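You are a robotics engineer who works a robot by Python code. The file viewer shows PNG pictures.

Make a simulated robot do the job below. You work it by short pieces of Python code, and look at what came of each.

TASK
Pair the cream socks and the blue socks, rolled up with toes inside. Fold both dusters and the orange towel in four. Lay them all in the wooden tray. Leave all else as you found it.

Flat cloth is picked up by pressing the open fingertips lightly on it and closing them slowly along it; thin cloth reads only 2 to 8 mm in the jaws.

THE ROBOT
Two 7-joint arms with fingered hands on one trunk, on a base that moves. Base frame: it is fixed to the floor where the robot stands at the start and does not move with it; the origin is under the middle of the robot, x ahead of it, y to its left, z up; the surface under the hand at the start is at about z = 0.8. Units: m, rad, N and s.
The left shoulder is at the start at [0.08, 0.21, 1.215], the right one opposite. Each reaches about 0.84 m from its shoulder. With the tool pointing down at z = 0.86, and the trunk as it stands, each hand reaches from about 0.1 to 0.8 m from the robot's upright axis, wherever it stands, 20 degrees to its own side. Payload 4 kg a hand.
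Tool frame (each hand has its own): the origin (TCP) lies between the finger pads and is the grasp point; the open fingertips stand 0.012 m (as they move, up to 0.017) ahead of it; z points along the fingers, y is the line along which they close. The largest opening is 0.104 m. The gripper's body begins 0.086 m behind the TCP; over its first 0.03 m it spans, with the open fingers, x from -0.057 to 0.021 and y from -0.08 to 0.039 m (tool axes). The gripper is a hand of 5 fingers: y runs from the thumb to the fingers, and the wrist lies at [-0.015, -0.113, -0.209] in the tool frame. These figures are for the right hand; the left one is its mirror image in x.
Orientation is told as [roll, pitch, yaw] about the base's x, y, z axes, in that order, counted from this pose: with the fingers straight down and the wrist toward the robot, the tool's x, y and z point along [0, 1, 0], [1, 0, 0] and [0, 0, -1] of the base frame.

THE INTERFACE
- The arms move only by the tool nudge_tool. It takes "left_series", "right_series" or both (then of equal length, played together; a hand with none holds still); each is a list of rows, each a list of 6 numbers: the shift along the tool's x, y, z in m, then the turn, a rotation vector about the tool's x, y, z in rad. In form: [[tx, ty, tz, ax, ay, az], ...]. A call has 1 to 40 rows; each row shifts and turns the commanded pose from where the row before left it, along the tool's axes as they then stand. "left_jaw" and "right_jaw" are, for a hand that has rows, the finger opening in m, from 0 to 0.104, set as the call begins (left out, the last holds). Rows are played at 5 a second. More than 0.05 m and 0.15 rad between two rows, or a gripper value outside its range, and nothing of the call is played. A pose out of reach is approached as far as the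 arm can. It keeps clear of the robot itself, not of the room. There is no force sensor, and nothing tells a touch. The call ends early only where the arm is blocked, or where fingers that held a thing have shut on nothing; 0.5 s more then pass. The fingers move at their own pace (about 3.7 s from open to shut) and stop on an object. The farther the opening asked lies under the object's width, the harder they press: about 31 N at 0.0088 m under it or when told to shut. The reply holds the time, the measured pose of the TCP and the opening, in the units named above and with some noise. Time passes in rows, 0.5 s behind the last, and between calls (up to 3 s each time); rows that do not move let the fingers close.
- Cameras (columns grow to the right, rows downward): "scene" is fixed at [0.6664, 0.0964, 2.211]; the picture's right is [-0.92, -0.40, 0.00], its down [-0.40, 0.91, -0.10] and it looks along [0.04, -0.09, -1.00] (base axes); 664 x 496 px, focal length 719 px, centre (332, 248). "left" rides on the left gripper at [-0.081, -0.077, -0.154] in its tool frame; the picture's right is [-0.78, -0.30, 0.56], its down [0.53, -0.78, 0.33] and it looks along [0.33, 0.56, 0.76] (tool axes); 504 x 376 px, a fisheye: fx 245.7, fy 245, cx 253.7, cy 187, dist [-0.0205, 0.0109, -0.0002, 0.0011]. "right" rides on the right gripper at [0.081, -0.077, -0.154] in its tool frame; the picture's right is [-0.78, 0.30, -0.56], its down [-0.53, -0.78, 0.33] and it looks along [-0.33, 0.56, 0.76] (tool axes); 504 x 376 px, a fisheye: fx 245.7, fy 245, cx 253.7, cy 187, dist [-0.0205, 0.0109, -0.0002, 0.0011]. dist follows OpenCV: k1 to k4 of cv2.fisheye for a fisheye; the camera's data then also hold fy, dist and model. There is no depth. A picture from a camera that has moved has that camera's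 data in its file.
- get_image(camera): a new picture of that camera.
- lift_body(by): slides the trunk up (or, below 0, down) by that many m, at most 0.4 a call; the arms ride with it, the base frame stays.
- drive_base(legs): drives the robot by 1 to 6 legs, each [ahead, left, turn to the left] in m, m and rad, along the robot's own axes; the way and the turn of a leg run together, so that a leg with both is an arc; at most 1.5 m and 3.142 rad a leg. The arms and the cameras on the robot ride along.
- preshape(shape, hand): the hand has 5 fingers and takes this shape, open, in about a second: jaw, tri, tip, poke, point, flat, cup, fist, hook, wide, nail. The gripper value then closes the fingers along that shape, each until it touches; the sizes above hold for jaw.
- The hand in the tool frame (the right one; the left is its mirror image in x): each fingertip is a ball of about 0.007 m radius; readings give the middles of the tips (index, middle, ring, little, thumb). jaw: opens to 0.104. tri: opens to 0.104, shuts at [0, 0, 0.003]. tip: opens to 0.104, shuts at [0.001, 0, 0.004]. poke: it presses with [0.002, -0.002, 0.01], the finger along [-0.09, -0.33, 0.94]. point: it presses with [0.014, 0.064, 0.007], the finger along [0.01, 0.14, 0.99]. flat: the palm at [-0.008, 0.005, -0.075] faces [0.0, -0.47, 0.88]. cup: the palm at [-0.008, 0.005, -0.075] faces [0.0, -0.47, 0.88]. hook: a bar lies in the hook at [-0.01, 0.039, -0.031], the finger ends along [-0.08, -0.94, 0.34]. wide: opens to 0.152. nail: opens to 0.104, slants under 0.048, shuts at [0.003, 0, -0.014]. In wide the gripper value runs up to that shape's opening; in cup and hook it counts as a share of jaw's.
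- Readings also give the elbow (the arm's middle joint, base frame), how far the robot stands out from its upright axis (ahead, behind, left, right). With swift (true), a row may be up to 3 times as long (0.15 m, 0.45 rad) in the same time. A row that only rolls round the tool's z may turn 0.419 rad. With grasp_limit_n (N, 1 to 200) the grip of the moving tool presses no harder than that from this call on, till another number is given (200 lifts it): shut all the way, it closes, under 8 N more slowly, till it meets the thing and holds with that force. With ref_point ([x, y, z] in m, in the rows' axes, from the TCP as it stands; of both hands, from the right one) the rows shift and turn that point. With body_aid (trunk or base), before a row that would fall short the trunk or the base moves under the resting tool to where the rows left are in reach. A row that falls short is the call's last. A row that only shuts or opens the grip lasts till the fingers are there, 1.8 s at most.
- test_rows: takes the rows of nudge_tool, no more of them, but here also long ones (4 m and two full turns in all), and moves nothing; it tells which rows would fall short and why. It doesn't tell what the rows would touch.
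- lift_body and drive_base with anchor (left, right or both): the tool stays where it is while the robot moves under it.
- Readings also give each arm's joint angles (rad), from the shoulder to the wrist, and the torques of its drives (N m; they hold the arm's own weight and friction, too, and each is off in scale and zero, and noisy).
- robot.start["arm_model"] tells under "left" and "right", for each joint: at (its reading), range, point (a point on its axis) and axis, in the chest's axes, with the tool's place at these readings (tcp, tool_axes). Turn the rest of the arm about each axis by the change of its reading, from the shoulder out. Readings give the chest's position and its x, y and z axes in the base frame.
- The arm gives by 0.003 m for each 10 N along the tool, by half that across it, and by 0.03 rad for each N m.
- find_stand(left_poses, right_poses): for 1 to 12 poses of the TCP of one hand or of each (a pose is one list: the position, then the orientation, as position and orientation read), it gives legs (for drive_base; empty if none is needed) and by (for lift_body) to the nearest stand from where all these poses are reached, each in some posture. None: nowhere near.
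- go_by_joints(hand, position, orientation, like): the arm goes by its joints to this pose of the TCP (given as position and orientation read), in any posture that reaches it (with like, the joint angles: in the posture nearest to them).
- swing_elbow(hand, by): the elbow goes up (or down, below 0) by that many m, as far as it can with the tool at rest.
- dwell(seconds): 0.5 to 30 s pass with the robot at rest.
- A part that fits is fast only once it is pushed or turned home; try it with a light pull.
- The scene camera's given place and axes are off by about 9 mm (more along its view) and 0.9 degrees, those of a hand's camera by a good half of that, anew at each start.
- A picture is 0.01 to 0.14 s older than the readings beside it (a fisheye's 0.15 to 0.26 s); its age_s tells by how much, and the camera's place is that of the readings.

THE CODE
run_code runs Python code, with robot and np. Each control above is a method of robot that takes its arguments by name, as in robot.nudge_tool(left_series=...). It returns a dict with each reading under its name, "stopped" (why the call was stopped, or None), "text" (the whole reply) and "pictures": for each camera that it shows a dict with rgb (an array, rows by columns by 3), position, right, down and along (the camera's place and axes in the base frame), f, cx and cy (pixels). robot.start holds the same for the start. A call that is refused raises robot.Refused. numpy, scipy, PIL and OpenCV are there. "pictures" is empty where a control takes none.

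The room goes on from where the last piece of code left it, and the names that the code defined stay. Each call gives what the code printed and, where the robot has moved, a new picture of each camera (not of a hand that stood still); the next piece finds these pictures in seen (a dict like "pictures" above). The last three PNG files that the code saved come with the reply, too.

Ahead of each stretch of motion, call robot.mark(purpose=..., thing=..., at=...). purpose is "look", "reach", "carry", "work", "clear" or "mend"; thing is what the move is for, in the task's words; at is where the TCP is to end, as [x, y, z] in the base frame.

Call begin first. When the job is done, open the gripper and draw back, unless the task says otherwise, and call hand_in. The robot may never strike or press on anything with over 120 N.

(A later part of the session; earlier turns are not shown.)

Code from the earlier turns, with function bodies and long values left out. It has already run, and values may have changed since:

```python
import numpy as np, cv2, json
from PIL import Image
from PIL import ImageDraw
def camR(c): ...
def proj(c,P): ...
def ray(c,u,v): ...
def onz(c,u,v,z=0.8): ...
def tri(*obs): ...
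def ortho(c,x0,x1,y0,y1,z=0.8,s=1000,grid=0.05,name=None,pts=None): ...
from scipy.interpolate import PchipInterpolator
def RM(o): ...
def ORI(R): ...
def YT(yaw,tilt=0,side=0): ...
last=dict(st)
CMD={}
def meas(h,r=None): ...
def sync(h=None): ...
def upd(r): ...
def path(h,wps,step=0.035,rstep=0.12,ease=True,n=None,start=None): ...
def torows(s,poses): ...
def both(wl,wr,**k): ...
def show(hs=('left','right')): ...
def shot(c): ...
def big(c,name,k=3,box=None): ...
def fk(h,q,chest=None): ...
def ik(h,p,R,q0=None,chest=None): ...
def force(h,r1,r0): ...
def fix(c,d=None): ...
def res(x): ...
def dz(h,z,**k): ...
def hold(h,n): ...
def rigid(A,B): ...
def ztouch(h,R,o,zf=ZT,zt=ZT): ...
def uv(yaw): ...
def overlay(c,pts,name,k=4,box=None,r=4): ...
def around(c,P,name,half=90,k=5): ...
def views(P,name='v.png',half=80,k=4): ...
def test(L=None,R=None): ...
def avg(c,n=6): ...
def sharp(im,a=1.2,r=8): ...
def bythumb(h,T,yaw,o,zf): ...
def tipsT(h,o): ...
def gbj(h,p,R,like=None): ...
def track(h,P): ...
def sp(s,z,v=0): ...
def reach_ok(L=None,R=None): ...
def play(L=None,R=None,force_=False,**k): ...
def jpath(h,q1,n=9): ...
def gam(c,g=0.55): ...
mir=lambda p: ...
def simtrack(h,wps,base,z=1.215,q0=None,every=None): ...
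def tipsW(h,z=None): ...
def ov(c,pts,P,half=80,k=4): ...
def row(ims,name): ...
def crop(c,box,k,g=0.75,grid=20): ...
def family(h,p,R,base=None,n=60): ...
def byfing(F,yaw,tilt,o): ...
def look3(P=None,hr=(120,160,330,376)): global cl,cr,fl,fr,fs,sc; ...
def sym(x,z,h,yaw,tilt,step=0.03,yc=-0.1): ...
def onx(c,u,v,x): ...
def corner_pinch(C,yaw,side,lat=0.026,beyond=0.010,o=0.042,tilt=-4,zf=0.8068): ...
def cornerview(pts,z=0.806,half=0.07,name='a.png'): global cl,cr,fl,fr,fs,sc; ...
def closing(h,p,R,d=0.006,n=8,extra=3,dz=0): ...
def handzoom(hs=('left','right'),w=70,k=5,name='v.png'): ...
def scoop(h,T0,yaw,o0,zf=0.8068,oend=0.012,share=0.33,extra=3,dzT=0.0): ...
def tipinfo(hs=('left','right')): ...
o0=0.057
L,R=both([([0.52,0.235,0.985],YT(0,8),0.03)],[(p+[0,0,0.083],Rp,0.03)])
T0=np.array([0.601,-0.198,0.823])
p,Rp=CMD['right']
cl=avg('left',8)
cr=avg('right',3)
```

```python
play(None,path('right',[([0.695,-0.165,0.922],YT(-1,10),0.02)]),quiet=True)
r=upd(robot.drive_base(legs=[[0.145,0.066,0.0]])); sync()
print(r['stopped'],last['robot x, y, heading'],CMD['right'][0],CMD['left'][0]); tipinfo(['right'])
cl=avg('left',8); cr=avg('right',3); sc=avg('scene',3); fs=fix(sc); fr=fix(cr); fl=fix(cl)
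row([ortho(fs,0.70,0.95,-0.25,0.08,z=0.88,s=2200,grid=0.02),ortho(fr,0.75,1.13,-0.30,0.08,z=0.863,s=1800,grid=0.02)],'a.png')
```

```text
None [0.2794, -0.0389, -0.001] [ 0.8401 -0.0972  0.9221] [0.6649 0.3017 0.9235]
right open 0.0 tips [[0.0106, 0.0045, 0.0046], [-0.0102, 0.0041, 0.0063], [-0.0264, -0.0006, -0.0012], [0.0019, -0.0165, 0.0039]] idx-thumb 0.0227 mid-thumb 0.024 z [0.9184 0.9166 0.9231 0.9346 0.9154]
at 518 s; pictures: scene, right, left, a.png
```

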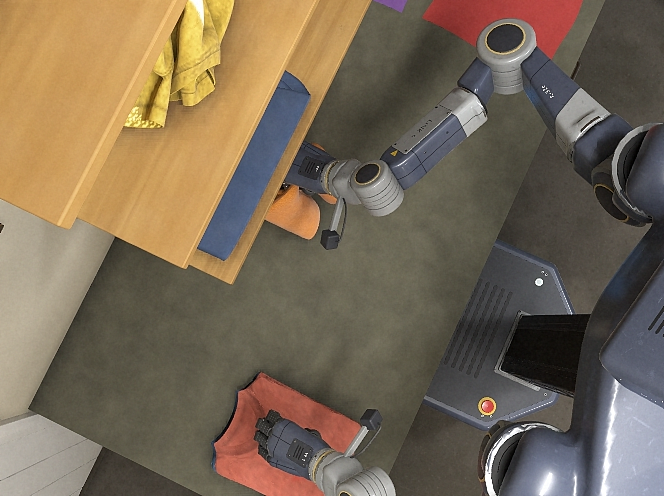

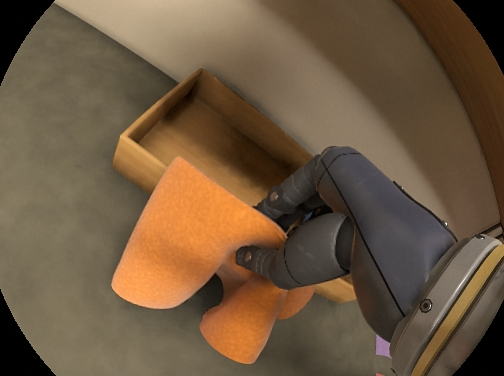

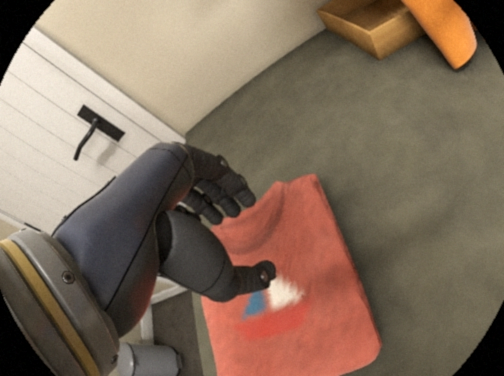

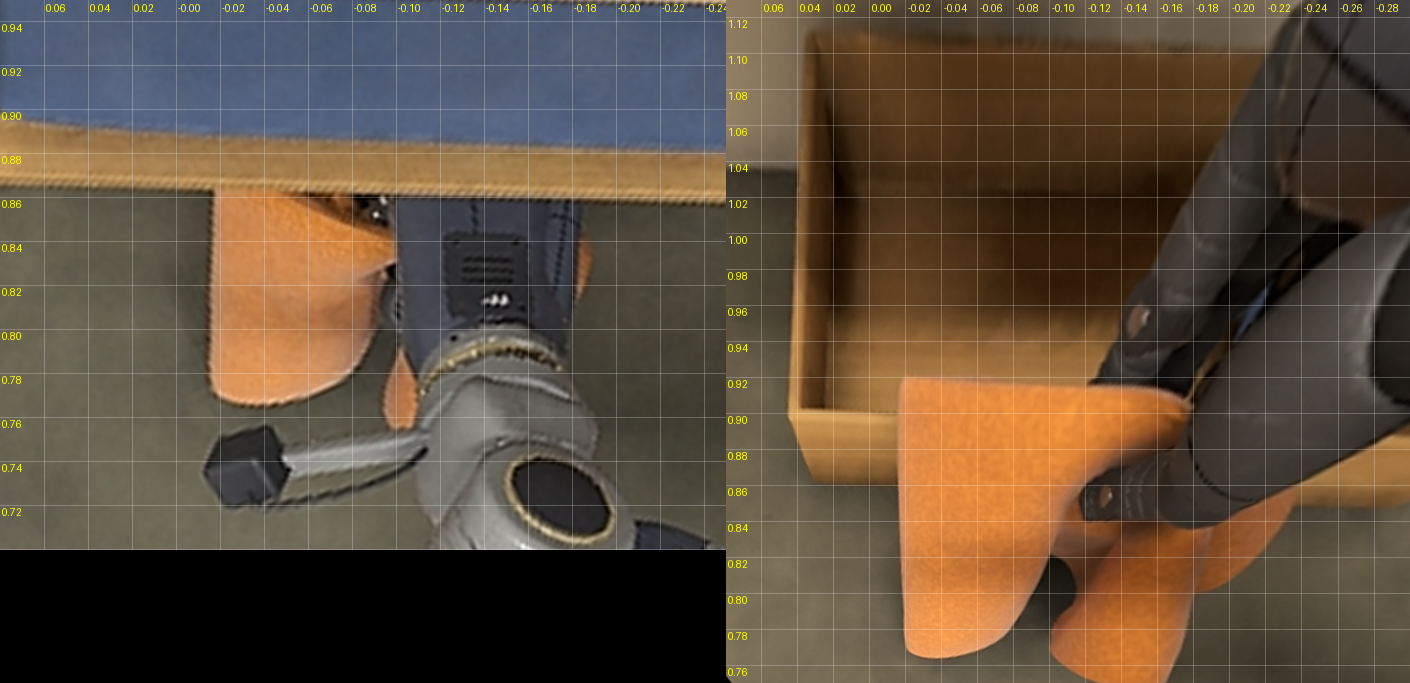

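```python
print(tri((fr,112,288),(fl,458,68),(fs,313,238)))
print(tri((fr,179,157),(fl,410,8)))
for z in (0.86,0.88,0.90,0.92): print(z,onz(fr,179,157,z))
row([crop(cl,(384,0,504,100),7,g=0.85),crop(cr,(90,130,340,376),3,g=0.85)],'v.png')
```

```text
(array([ 0.77458164, -0.0249024 ,  0.81498174]), [array([1. , 0.5]), array([2.2, 0.1]), array([-1.9,  1.1])])
(array([ 0.87714753, -0.02357632,  0.89192764]), [array([-2.6, 14.1]), array([-7.2, -4.3])])
0.86 [ 0.92179681 -0.01975116  0.86      ]
0.88 [ 0.90364315 -0.01919991  0.88      ]
0.9 [ 0.88548948 -0.01864867  0.9       ]
0.92 [ 0.86733581 -0.01809742  0.92      ]
at 518 s; pictures: v.png
```

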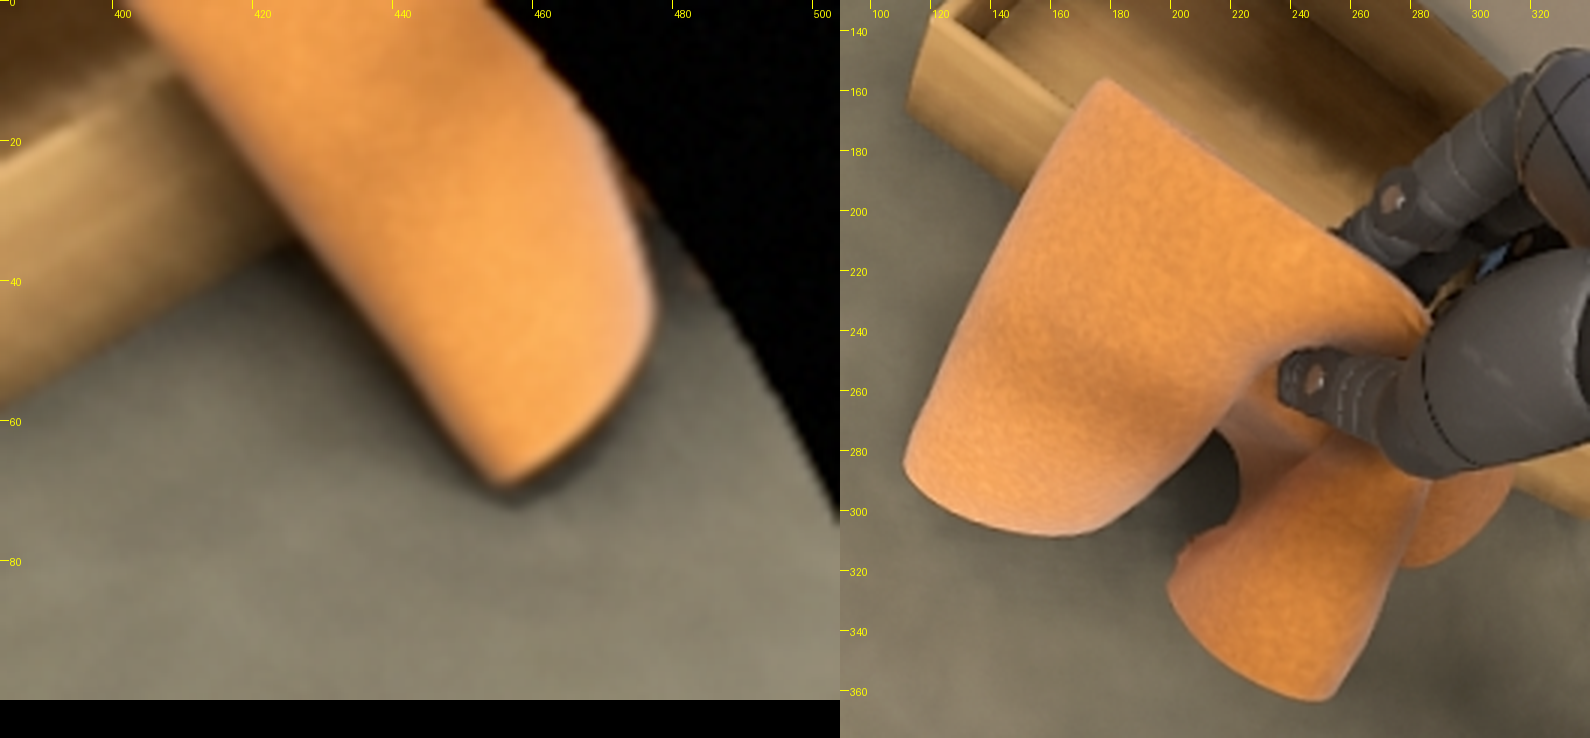

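```python
wr=[([0.90,-0.097,0.927],YT(-2,16),0.018),([0.96,-0.097,0.903],YT(-2,18),0.016),([1.005,-0.097,0.875],YT(-2,18),0.014),([1.022,-0.097,0.848],YT(-2,18),0.012)]
q=simtrack('right',wr,last['robot x, y, heading'][:2],z=last['chest position'][2])
play(None,path('right',wr)); tipinfo(['right'])
cl=avg('left',8); cr=avg('right',3); fr=fix(cr); fl=fix(cl)
Image.fromarray(np.uint8(cr['rgb'])).resize((1260,940),Image.BICUBIC).save('r.png')
ortho(fr,0.86,1.13,-0.30,0.08,z=0.83,s=2400,grid=0.02,name='a.png')
```

```text
r [ 0.9   -0.097  0.927] [ 0.41  1.13 -1.57  1.46  0.25 -1.16  1.31] 0.0 elbow [ 0.6  -0.38  1.1 ] wrist [ 0.73 -0.11  1.1 ]
r [ 0.96  -0.097  0.903] [ 0.3   1.13 -1.55  1.17  0.23 -0.96  1.3 ] 0.0 elbow [ 0.61 -0.35  1.1 ] wrist [ 0.79 -0.11  1.07]
r [ 1.005 -0.097  0.875] [ 0.17  1.14 -1.52  0.86  0.27 -0.78  1.27] 0.0 elbow [ 0.63 -0.31  1.1 ] wrist [ 0.83 -0.11  1.04]
r [ 1.022 -0.097  0.848] [ 0.08  1.12 -1.51  0.67  0.27 -0.66  1.28] 0.0 elbow [ 0.63 -0.29  1.1 ] wrist [ 0.85 -0.11  1.01]
t 521.7 rows 16 wall 22
r p [ 1.0219 -0.0971  0.8483] err mm [-0.1 -0.1  0.3] rot err [ 0.2  0.1 -0. ] open 0.0 elbow [0.624, -0.293, 1.094] 
   q [0.099, 1.107, -1.482, 0.696, 0.244, -0.668, 1.262] tau [-0.03, 17.09, 2.78, 2.6, -0.77, 0.3, -0.03]
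right open 0.0 tips [[0.0106, 0.0045, 0.0046], [-0.0111, 0.0048, 0.0058], [-0.0264, -0.0006, -0.0012], [0.0019, -0.0165, 0.0039]] idx-thumb 0.0227 mid-thumb 0.025 z [0.8453 0.8442 0.8492 0.8605 0.8395]
at 522 s; pictures: scene, right, r.png, a.png
```

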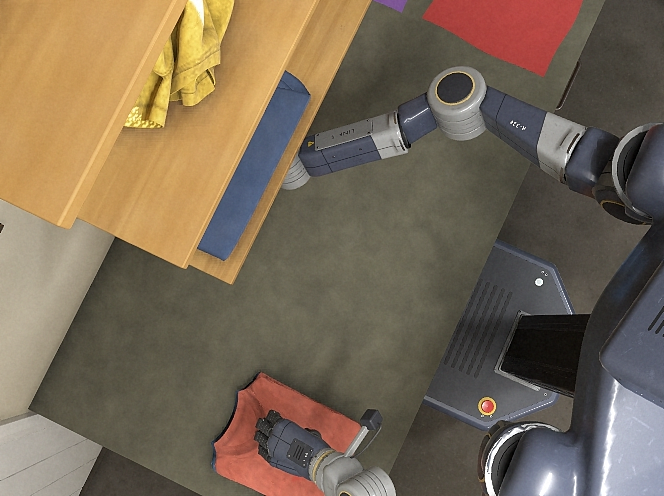

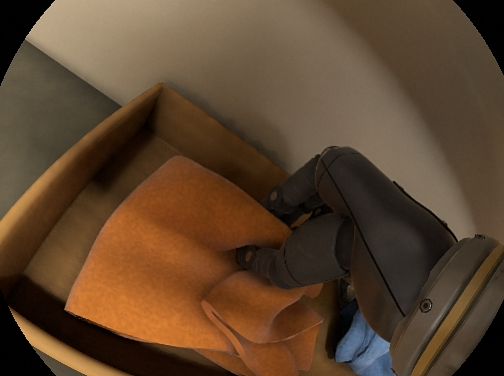

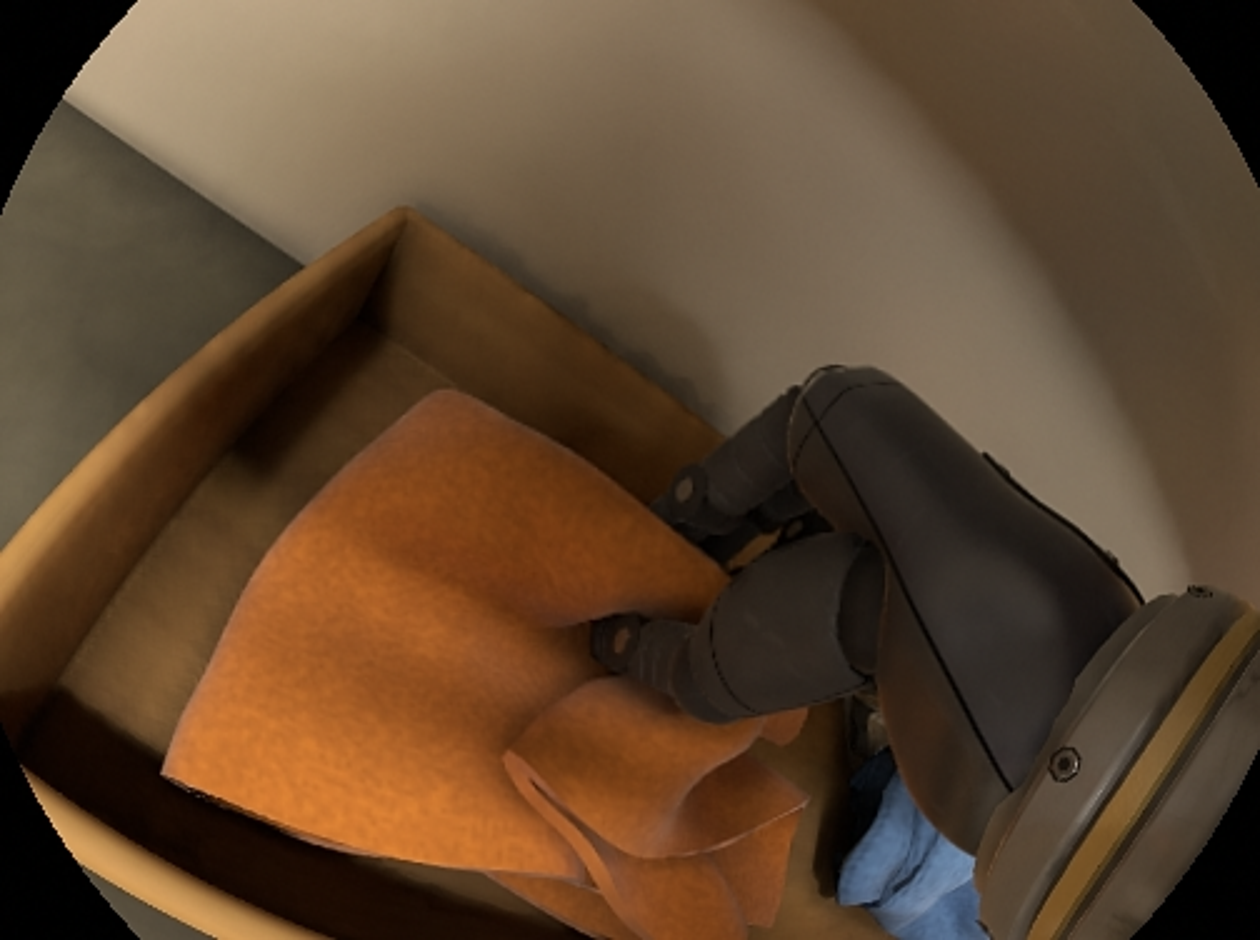

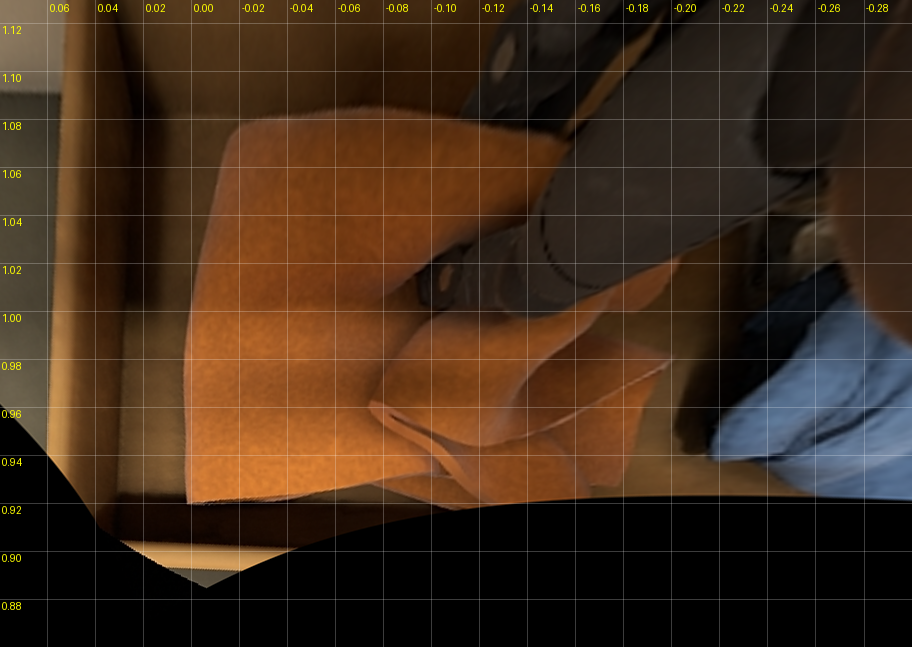

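```python
robot.mark(purpose='clear',thing='orange towel',at=[0.99,-0.14,0.915])
wr=[([1.024,-0.097,0.847],YT(-2,14),0.0008),([1.026,-0.098,0.875],YT(-2,14),0.012),([1.02,-0.11,0.90],YT(-2,18),0.016),([0.985,-0.16,0.915],YT(0,20),0.025)]
q=simtrack('right',wr,last['robot x, y, heading'][:2],z=last['chest position'][2])
play(None,path('right',wr),rj=0.05)
cl=avg('left',8); cr=avg('right',4); fr=fix(cr); fl=fix(cl)
Image.fromarray(gam(cr['rgb'],0.7) if 'gam' in globals() and False else np.uint8(255*(cr['rgb']/255.)**0.7)).resize((1260,940),Image.BICUBIC).save('r.png')
ortho(fr,0.86,1.13,-0.30,0.08,z=0.83,s=2400,grid=0.02,name='a.png')
```

```text
r [ 1.024 -0.097  0.847] [ 0.04  1.14 -1.45  0.59  0.41 -0.66  1.12] 0.0 elbow [ 0.63 -0.28  1.1 ] wrist [ 0.86 -0.11  1.02]
r [ 1.026 -0.098  0.875] [ 0.08  1.17 -1.44  0.67  0.44 -0.72  1.08] 0.0 elbow [ 0.63 -0.29  1.11] wrist [ 0.86 -0.11  1.05]
r [ 1.02 -0.11  0.9 ] [ 0.18  1.17 -1.46  0.85  0.33 -0.78  1.16] 0.0 elbow [ 0.63 -0.32  1.11] wrist [ 0.85 -0.12  1.06]
r [ 0.985 -0.16   0.915] [ 0.46  1.13 -1.52  1.17  0.27 -0.81  1.14] 0.0 elbow [ 0.6  -0.39  1.1 ] wrist [ 0.81 -0.17  1.07]
t 524.8 rows 12 wall 10
r p [ 0.9846 -0.1606  0.916 ] err mm [-0.4 -0.6  1. ] rot err [0.2 0.  0.1] open 0.05 elbow [0.595, -0.39, 1.108] 
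   q [0.476, 1.155, -1.553, 1.187, 0.283, -0.803, 1.169] tau [-0.83, 15.1, 5.08, 2.97, -0.66, 0.31, -0.09]
at 525 s; pictures: scene, right, r.png, a.png
```

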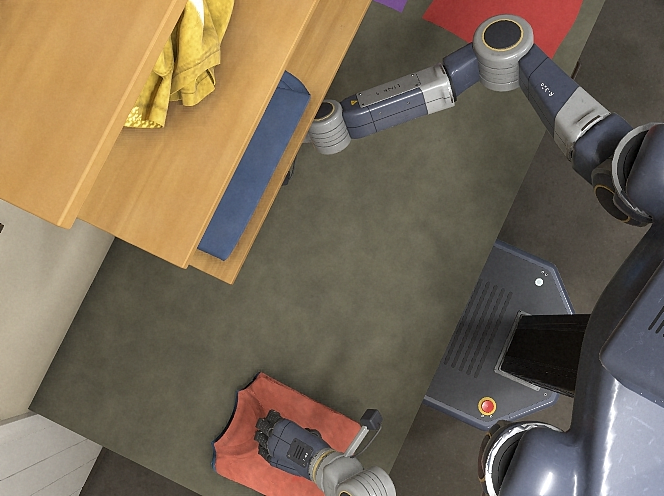

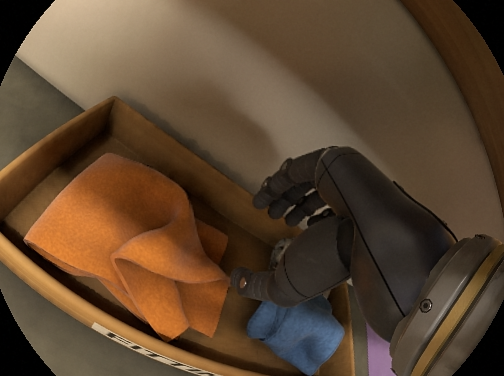

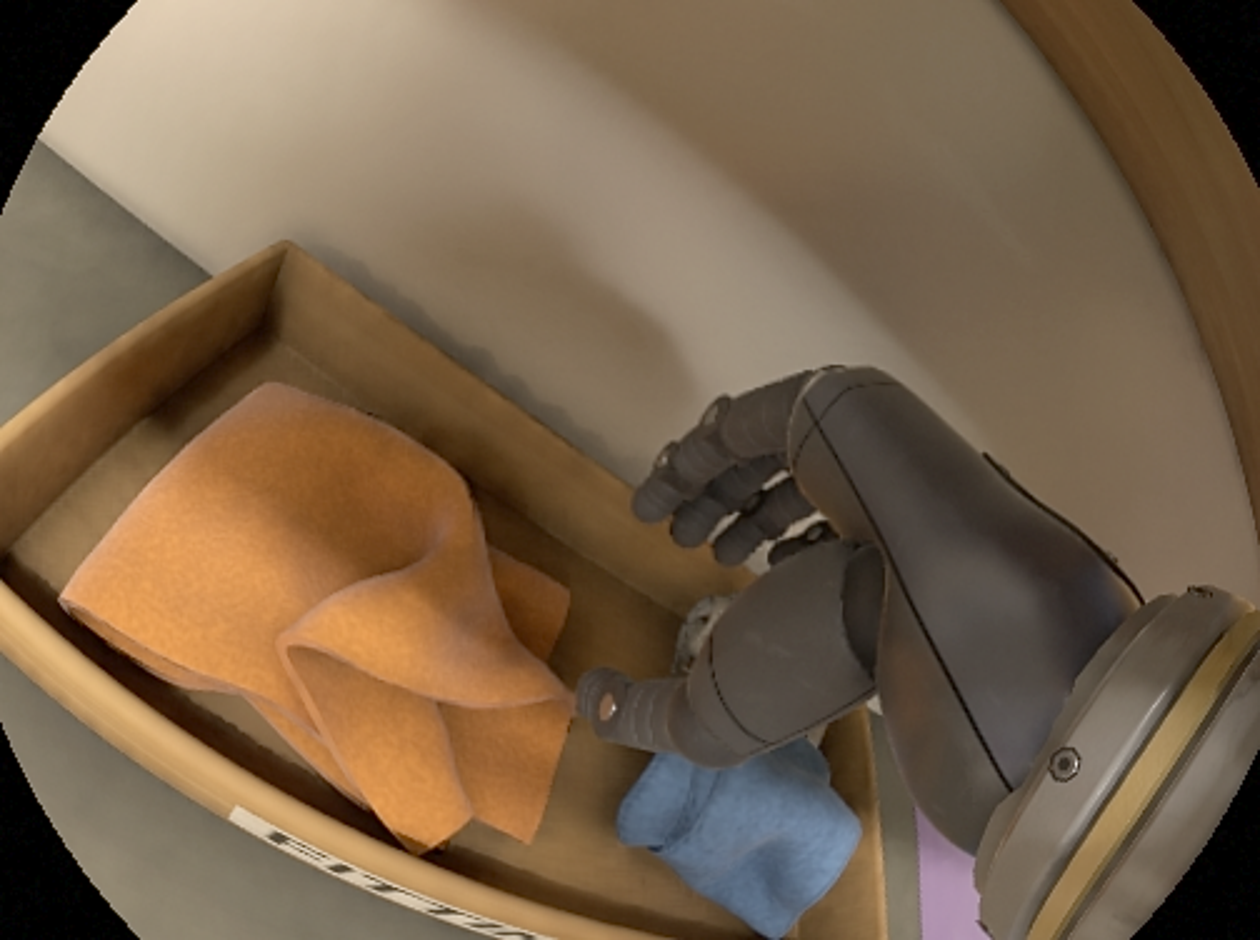

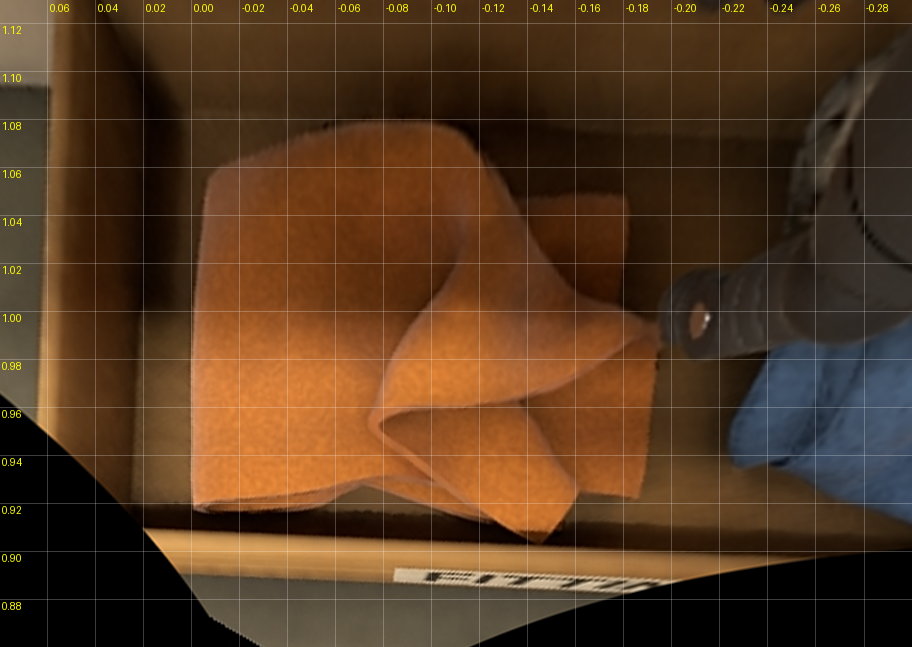

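```python
cr=avg('right',12); fr=fix(cr); cl=avg('left',12); fl=fix(cl)
def enh(c,box,k,name=None,g=0.8,sh=1.0):
    a=c['rgb'].astype(np.float32)[box[1]:box[3],box[0]:box[2]]
    a=cv2.resize(a,None,fx=k,fy=k,interpolation=cv2.INTER_CUBIC)
    bl=cv2.GaussianBlur(a,(0,0),k*4); a=a+sh*(a-bl)
    lo,hi=np.percentile(a,0.5),np.percentile(a,99.8); a=np.clip((a-lo)/(hi-lo),0,1)**g*255
    I=Image.fromarray(a.astype(np.uint8)); d=ImageDraw.Draw(I)
    for u in range(int(np.ceil(box[0]/20))*20,box[2],20): d.text(((u-box[0])*k,0),str(u),fill=(255,255,0))
    for v in range(int(np.ceil(box[1]/20))*20,box[3],20): d.text((0,(v-box[1])*k),str(v),fill=(255,255,0))
    if name: I.save(name)
    return I
enh(cr,(15,140,255,350),6,'r.png'); enh(cl,(300,0,460,80),7,'l.png')
```

```text
at 525 s; pictures: r.png, l.png
```

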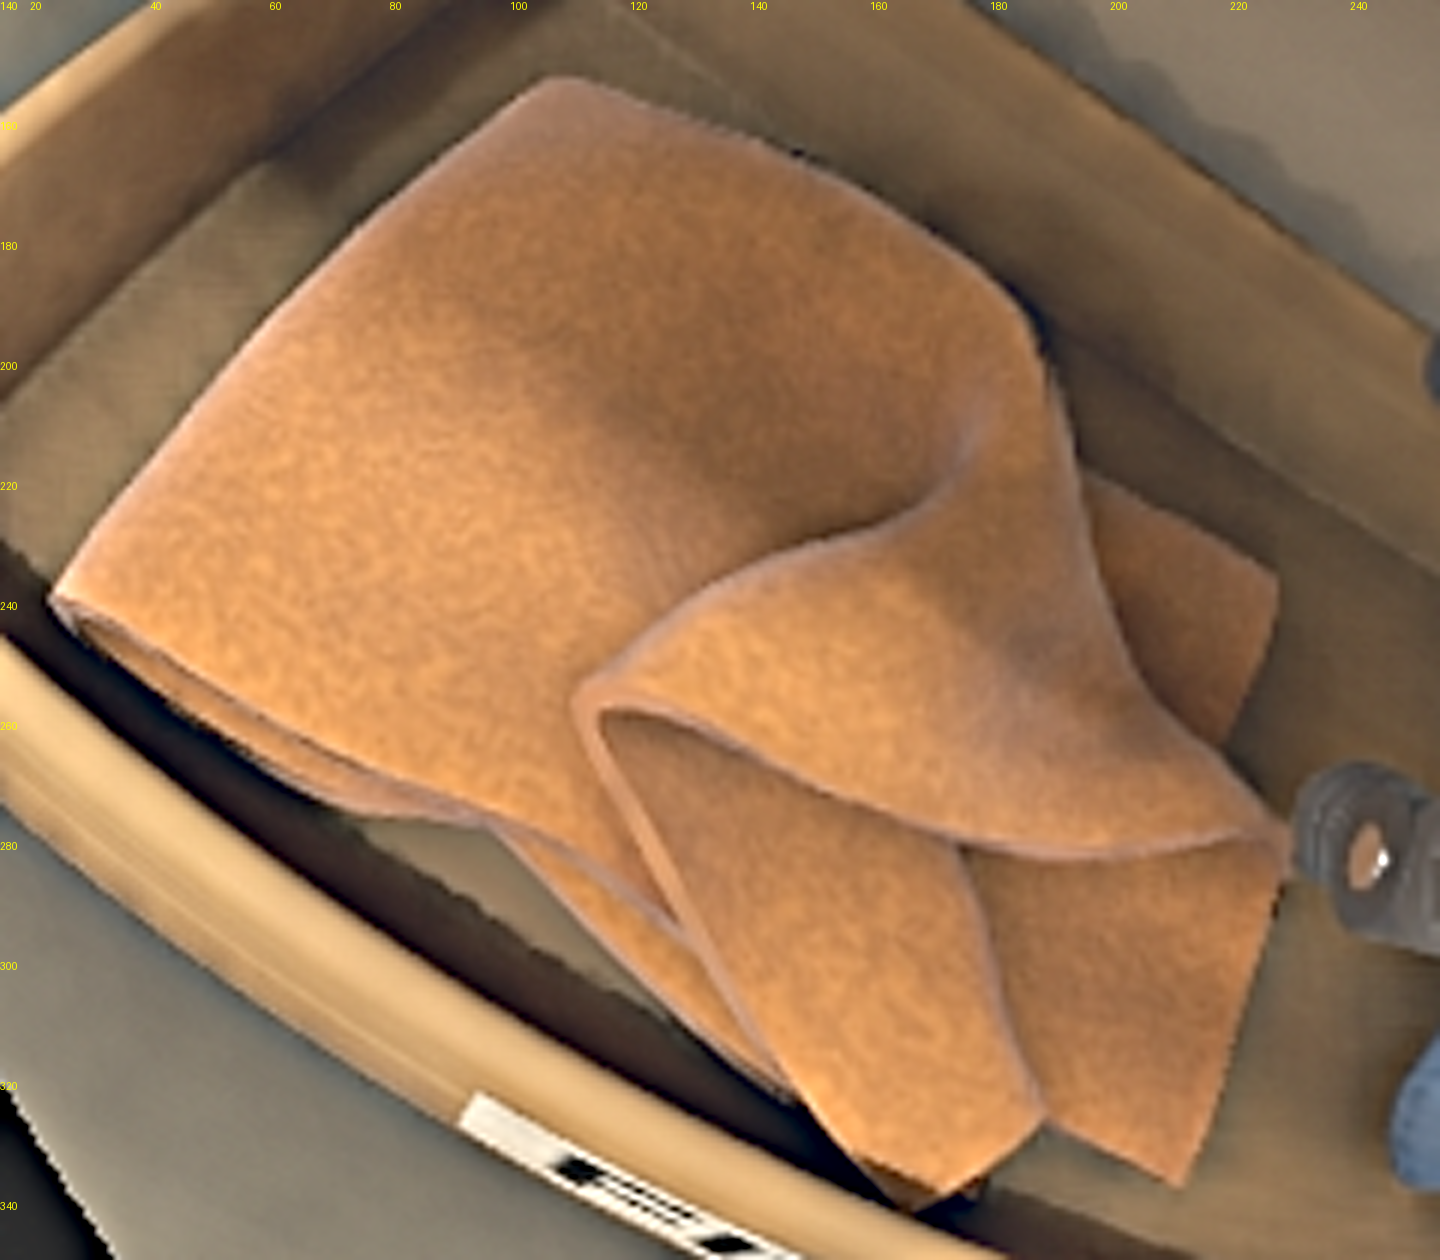

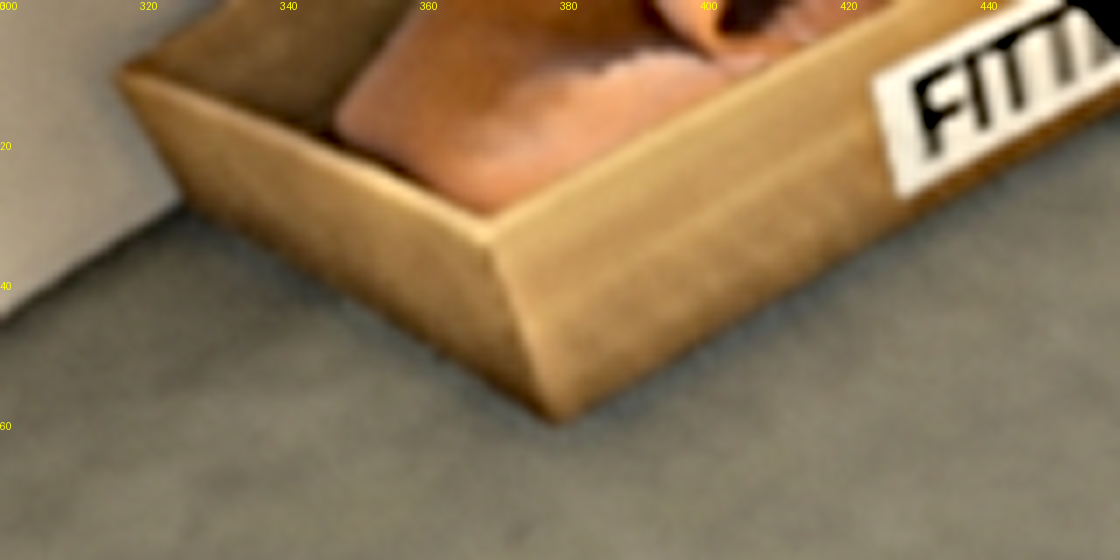

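```python
v1=fr; c1=cr
robot.mark(purpose='mend',thing='orange towel',at=[0.985,-0.255,0.92])
wr=[([0.985,-0.255,0.92],YT(25,22),0.025)]
q=simtrack('right',wr,last['robot x, y, heading'][:2],z=last['chest position'][2])
play(None,path('right',wr))
cr=avg('right',12); fr=fix(cr); v2=fr; c2=cr
u,v=proj(fr,np.array([0.985,-0.11,0.84])); print(u,v)
enh(cr,(int(u)-100,int(v)-95,int(u)+110,int(v)+95),6,'r.png')
```

```text
r [ 0.985 -0.255  0.92 ] [ 0.61  1.59 -2.3   1.04  0.87  0.14  1.06] 0.0 elbow [ 0.6  -0.43  1.25] wrist [ 0.82 -0.35  1.07]
t 527.2 rows 6 wall 2
r p [ 0.9844 -0.2549  0.9201] err mm [-0.6  0.1  0.1] rot err [-0.2  0.   0. ] open 0.05 elbow [0.606, -0.415, 1.271] 
   q [0.557, 1.656, -2.456, 1.059, 1.276, 0.216, 0.798] tau [0.04, 16.08, 4.13, -2.25, 0.28, 0.76, -0.1]
117.5514512423023 166.5171441813901
at 527 s; pictures: scene, right, r.png
```

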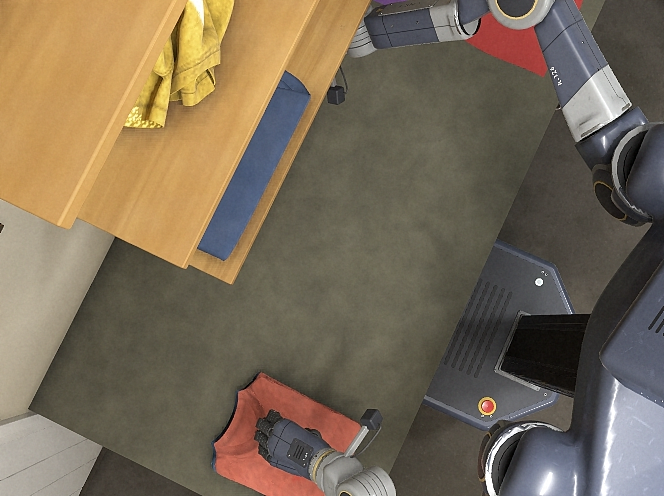

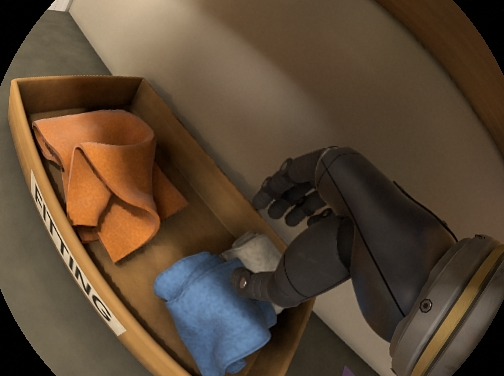

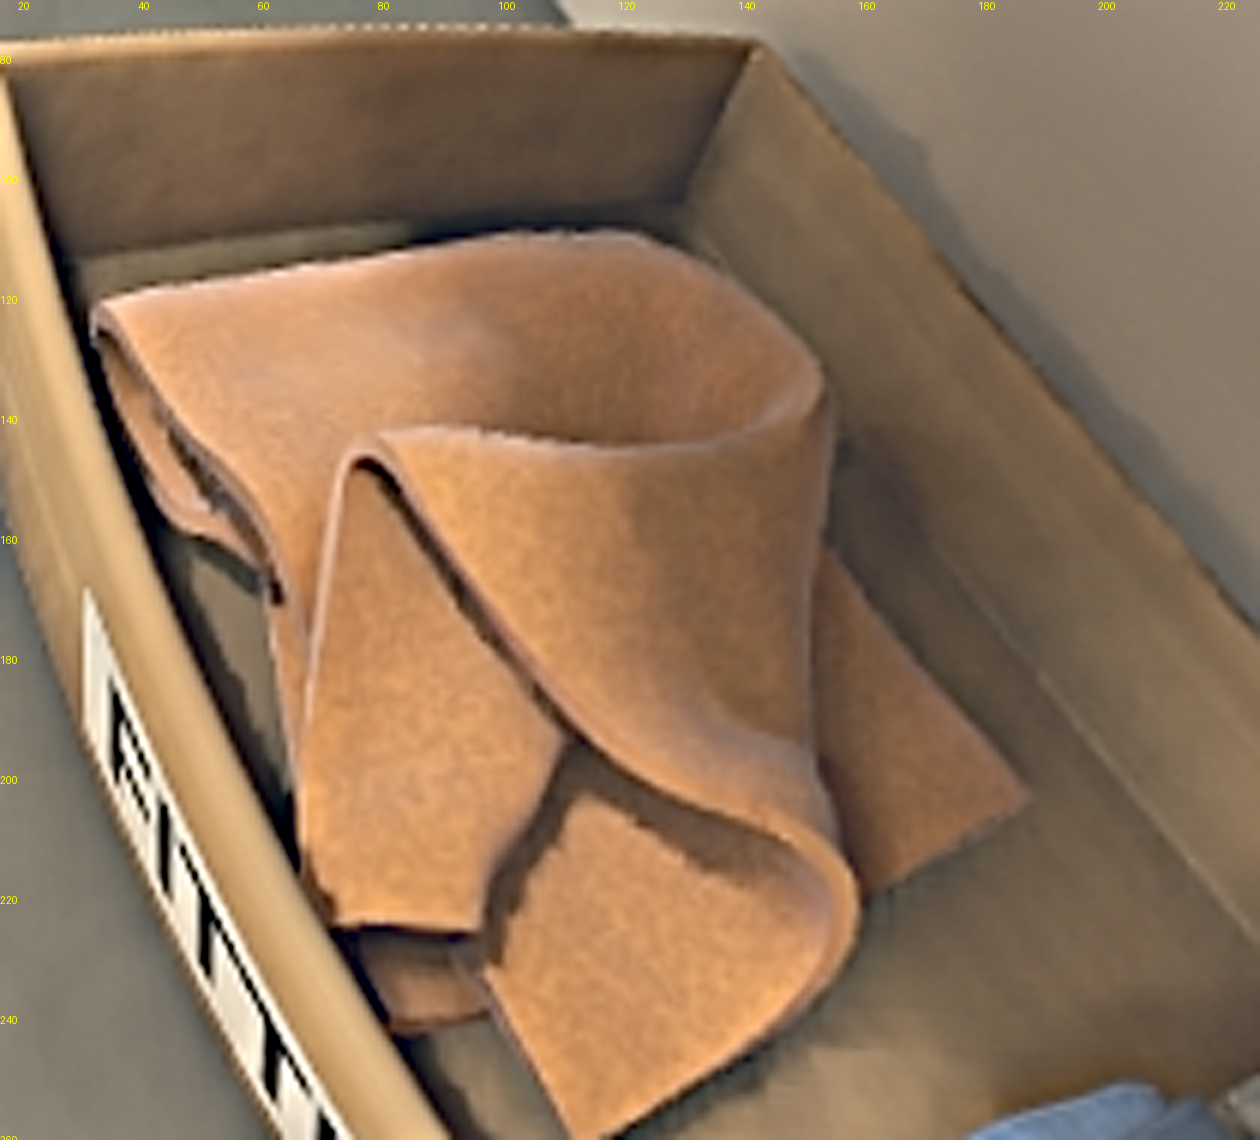

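```python
for n,a,b in [('far corner bottom',(226.5,235),(187,203)),('near corner',(210.5,336),(113,259.5)),('loop',(227,279),(158,221)),('tip',(111,255),(76,144)),('c1',(168,338),(72,223.5)),('c2',(187.5,325),(95,225)),('near-left',(23,239),(32,122)),('far-left',(106,152),(112,109)),('apex',(184,193),(152,132)),('low',(172,341),(80,241))]:
    P,e=tri((v1,*a),(v2,*b)); print(n,P.round(3),np.round(e,1).tolist())
enh(c2,(55,130,200,270),9,'r.png',sh=1.5)
```

```text
far corner bottom [ 1.053 -0.181  0.824] [[-0.6, 0.8], [0.8, -0.6]]
near corner [ 0.927 -0.189  0.82 ] [[-0.0, 0.0], [0.0, -0.0]]
loop [ 0.986 -0.186  0.839] [[-0.2, 0.3], [0.3, -0.2]]
tip [ 0.946 -0.074  0.85 ] [[0.7, -0.9], [-0.9, 0.4]]
c1 [ 0.907 -0.145  0.832] [[0.2, -0.3], [-0.3, 0.1]]
c2 [ 0.925 -0.158  0.836] [[0.3, -0.5], [-0.5, 0.2]]
near-left [0.921 0.002 0.823] [[0.3, -0.4], [-0.3, 0.1]]
far-left [ 1.043 -0.009  0.836] [[-2.8, 3.9], [3.0, -2.1]]
apex [ 1.024 -0.104  0.877] [[0.1, -0.1], [-0.1, 0.1]]
low [ 0.911 -0.156  0.813] [[0.5, -0.8], [-0.8, 0.4]]
at 527 s; pictures: r.png
```

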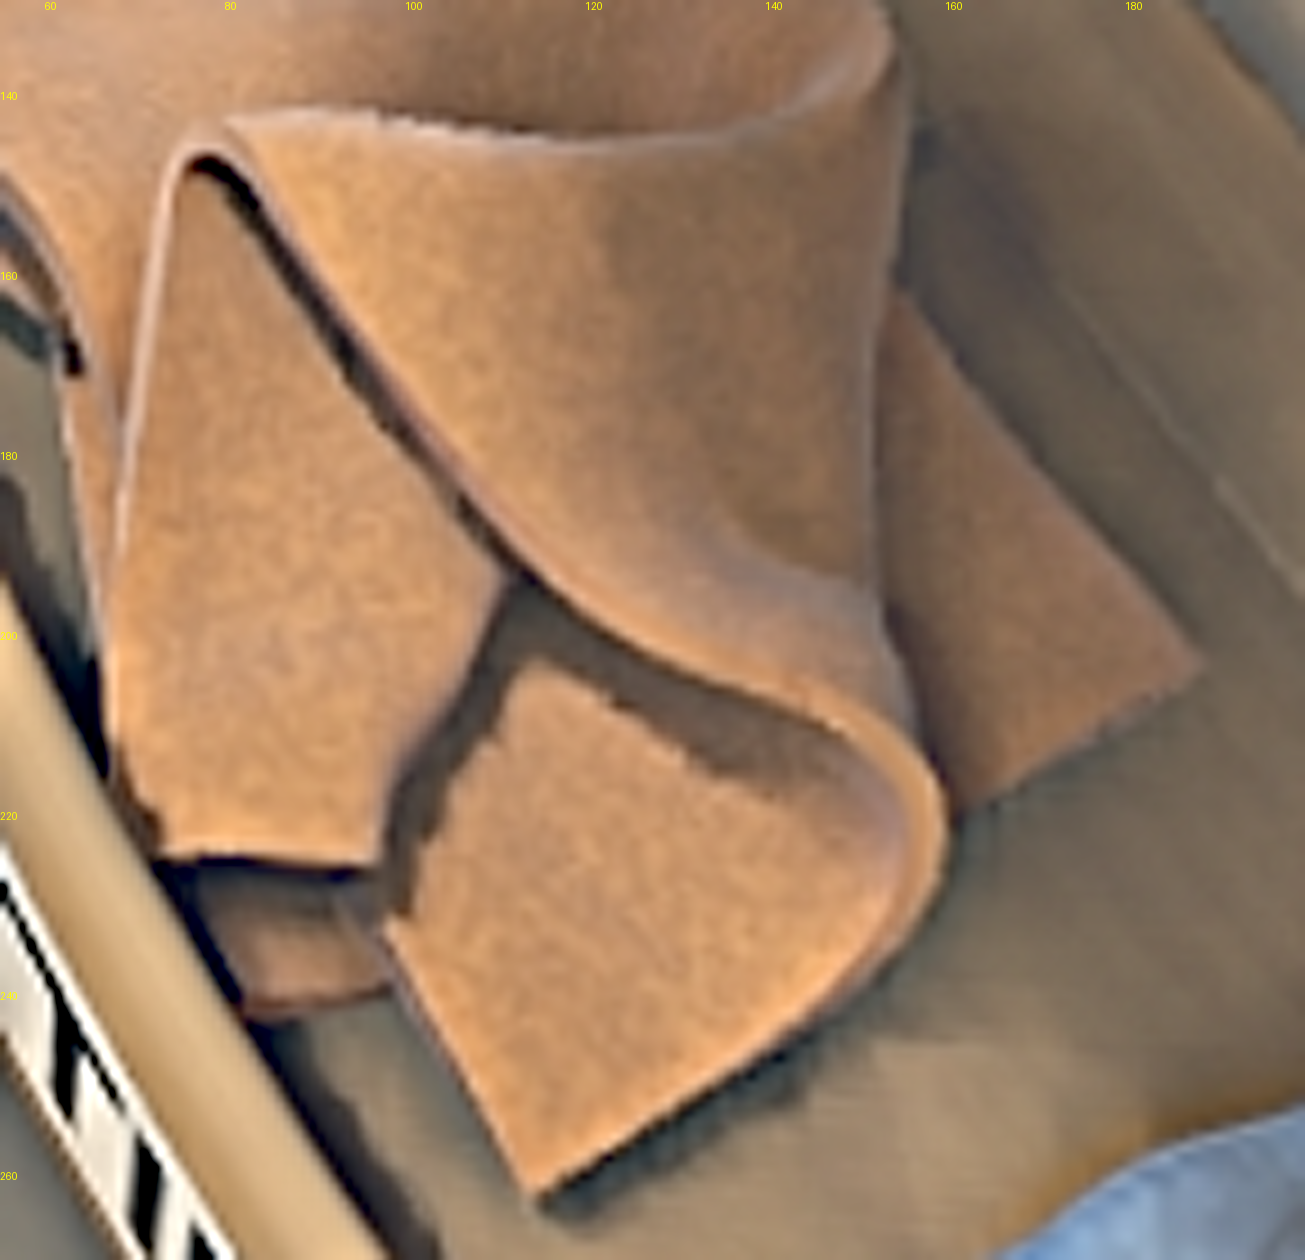

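```python
h1=np.array([(210.5,336),(216,318),(222,298),(227,287),(228,279),(222,277),(210,280),(195,281.5),(180,280),(165,276),(150,270),(135,262),(122,256.5),(113,255),(111,258),(116,272),(126,292),(137,311),(148,325),(160,335),(168,338)])
h2=np.array([(113.5,262),(130,252),(145,242),(156,230),(158.5,220),(154,213),(146,208),(134,203.5),(122,197),(112,190),(102,178),(94,166),(86,152),(81,145.5),(76,144),(73,149),(71,163),(69,182),(67,202),(68,216),(72,224)])
from scipy.interpolate import interp1d
def dens(h,n=400):
    s=np.r_[0,np.cumsum(np.linalg.norm(np.diff(h,axis=0),axis=1))]; t=np.linspace(0,s[-1],n); return PchipInterpolator(s,h)(t),t/s[-1],s/s[-1]
# fit a 3D polyline to both image curves
from scipy.optimize import least_squares
from scipy.spatial import cKDTree
d1,_,_=dens(h1); d2,_,_=dens(h2); k1,k2=cKDTree(d1),cKDTree(d2)
P0=np.array([tri((v1,*a),(v2,*b))[0] for a,b in zip(h1,h2)])
def res(x):
    P=x.reshape(-1,3); r=[k1.query(proj(v1,P))[0],k2.query(proj(v2,P))[0],(np.diff(P,2,axis=0)*60).ravel(),((P-P0)*30).ravel()]
    return np.concatenate(r)
P=least_squares(res,P0.ravel(),diff_step=1e-4).x.reshape(-1,3)
s=np.r_[0,np.cumsum(np.linalg.norm(np.diff(P,axis=0),axis=1))]
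for a,b,c in zip(s,P,P0): print(round(a,3),b.round(3),c.round(3))
print('valley',tri((v1,173.5,281),(v2,110,192)))
```

```text
0.0 [ 0.928 -0.191  0.817] [ 0.928 -0.191  0.817]
0.022 [ 0.949 -0.192  0.819] [ 0.948 -0.192  0.819]
0.041 [ 0.968 -0.193  0.822] [ 0.97  -0.193  0.821]
0.056 [ 0.98  -0.191  0.832] [ 0.981 -0.191  0.832]
0.068 [ 0.985 -0.186  0.84 ] [ 0.985 -0.186  0.841]
0.078 [ 0.982 -0.178  0.845] [ 0.984 -0.178  0.843]
0.09 [ 0.975 -0.168  0.848] [ 0.979 -0.168  0.84 ]
0.104 [ 0.967 -0.157  0.847] [ 0.973 -0.156  0.835]
0.118 [ 0.961 -0.144  0.845] [ 0.969 -0.142  0.831]
0.134 [ 0.956 -0.129  0.846] [ 0.967 -0.127  0.827]
0.148 [ 0.953 -0.115  0.849] [ 0.963 -0.111  0.83 ]
0.16 [ 0.95  -0.105  0.852] [ 0.961 -0.095  0.833]
0.175 [ 0.948 -0.09   0.856] [ 0.954 -0.083  0.844]
0.187 [ 0.945 -0.078  0.855] [ 0.95  -0.076  0.848]
0.193 [ 0.944 -0.075  0.85 ] [ 0.944 -0.075  0.852]
0.205 [ 0.939 -0.082  0.842] [ 0.935 -0.084  0.855]
0.224 [ 0.931 -0.097  0.834] [ 0.926 -0.097  0.853]
0.243 [ 0.921 -0.112  0.828] [ 0.918 -0.111  0.845]
0.259 [ 0.914 -0.126  0.826] [ 0.912 -0.125  0.836]
0.269 [ 0.909 -0.135  0.827] [ 0.907 -0.137  0.834]
0.278 [ 0.908 -0.144  0.829] [ 0.907 -0.145  0.832]
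valley (array([ 0.95948087, -0.13362148,  0.83652016]), [array([ 0.4, -0.5]), array([-0.5,  0.3])])
at 527 s; pictures: none, as the robot has not moved
```

```python
def heightmap(views,x0,x1,y0,y1,zs,s=1000,win=7,hp=4):
    W=int(round((y1-y0)*s));H=int(round((x1-x0)*s))
    Y,X=np.meshgrid(y1-(np.arange(W)+.5)/s,x1-(np.arange(H)+.5)/s)
    G=[np.log(np.asarray(v['rgb'],np.float32).mean(2)+5) for v in views]
    C=[]
    for z in zs:
        ims=[]
        for v,g in zip(views,G):
            uv=proj(v,np.stack([X,Y,np.full_like(X,z)],-1)).astype(np.float32)
            a=cv2.remap(g,uv[...,0]-0.5,uv[...,1]-0.5,cv2.INTER_CUBIC); a=cv2.GaussianBlur(a,(0,0),0.7)-cv2.GaussianBlur(a,(0,0),hp)
            a=a/np.sqrt(cv2.GaussianBlur(a*a,(0,0),3)+1e-6); ims.append(a)
        c=0;n=0
        for i in range(len(ims)):
            for j in range(i): c=c+cv2.GaussianBlur(ims[i]*ims[j],(0,0),win); n+=1
        C.append(c/n)
    C=np.array(C); return X,Y,np.array(zs)[C.argmax(0)],C.max(0)
print(c1['rgb'].dtype)
X,Y,Z,Cf=heightmap([v1,v2],0.90,1.09,-0.22,0.02,np.arange(0.805,0.89,0.001),win=4)
print('     ',' '.join(f'{y:5.0f}' for y in np.arange(10,-211,-15)))
for x in np.arange(1.07,0.905,-0.01):
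    i=int((1.09-x)*1000); print(f'{x:.2f}',' '.join((f'{Z[i,int((0.02-y/1000)*1000)]*1000:5.0f}' if Cf[i,int((0.02-y/1000)*1000)]>0.4 else '    .') for y in np.arange(10,-211,-15)))
im=cv2.applyColorMap(np.uint8((Z-0.805)/0.085*255),cv2.COLORMAP_TURBO)[...,::-1]*(Cf>0.35)[...,None]
row([Image.fromarray(np.uint8(im)).resize((720,570),Image.NEAREST),ortho(v1,0.90,1.09,-0.22,0.02,z=0.847,s=3000,grid=0.02)],'a.png')
```

```text
uint8
         10    -5   -20   -35   -50   -65   -80   -95  -110  -125  -140  -155  -170  -185  -200
1.07   812     .     .     .     .   869   842   866     .     .   811   810   809     .     .
1.06   873   828   836   865   877   851   849     .   847   836   819   818   818     .   861
1.05   814   827     .   844   850   856   858   880   868   879   863   825   827   824   827
1.04   808   828     .     .     .     .   887   867     .   883     .     .     .   825     .
1.03   847   884   878     .   849   853   853   873   874   874   877     .   826   824     .
1.02   879   884   862   809   843   840   847     .   876   860   884     .     .   821     .
1.01     .   884   864   837   837   858   872   808   867   825   848   839     .     .     .
1.00   822   885   830   835   845   836     .     .     .   834   830   841   839   868     .
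0.99   880   875   830   834   836   856   889   863   866   852     .     .   848     .     .
0.98   868   871     .   833   837   862   865   859   860   860     .   854   847     .     .
0.97   822   884     .   834   838   851   856     .   843   875   873   844   848   824   889
0.96   823   839     .   855   849   858   856     .   862   850   845   843   823     .   889
0.95     .   839     .     .   867   863   855   854   856   854   834     .   824   864   862
0.94   879   840     .   836   840     .   842   889   836   837     .   834   888   888   822
0.93   850   840     .   805     .   843   808   805   836   836   840   835   824   819   820
0.92   826   828   820   820   820   816   820   814   812   808     .   838   819   814   810
0.91   869   850   846   852   861   842   850   838   838   833   847   837   832   829   828
at 527 s; pictures: a.png
```

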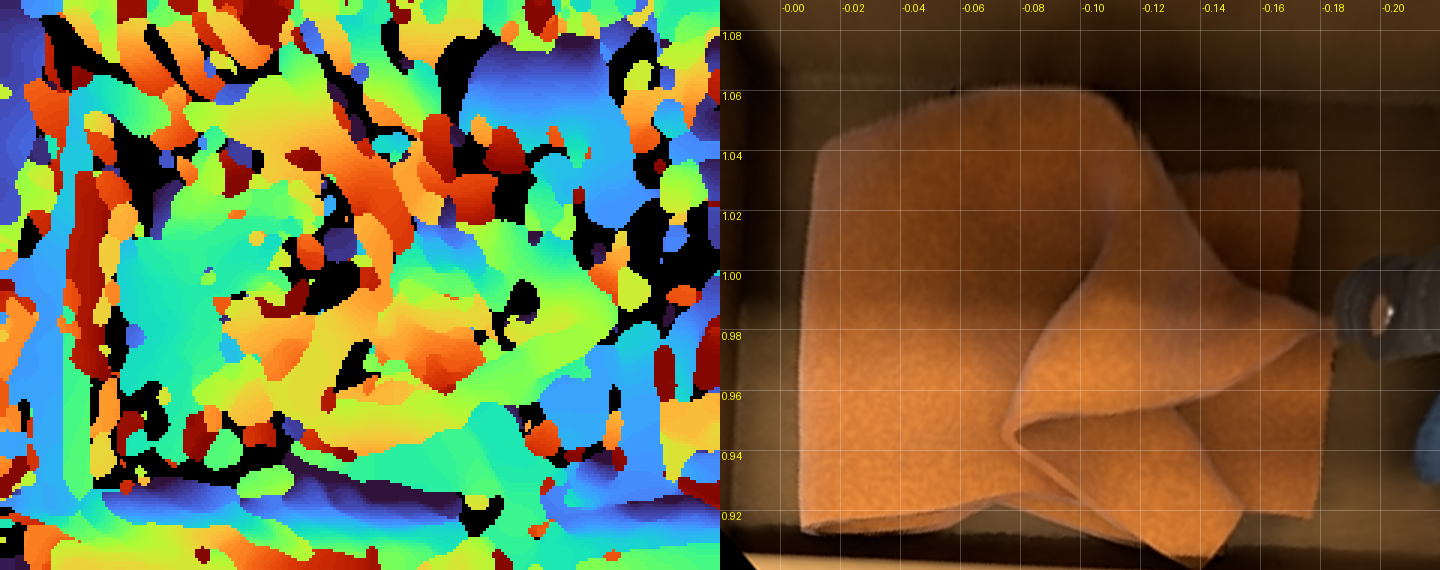

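```python
base=last['robot x, y, heading'][:2]; cz=last['chest position'][2]
fam=family('right',*CMD['right']) if False else None
```

```text
at 527 s; pictures: none, as the robot has not moved
```

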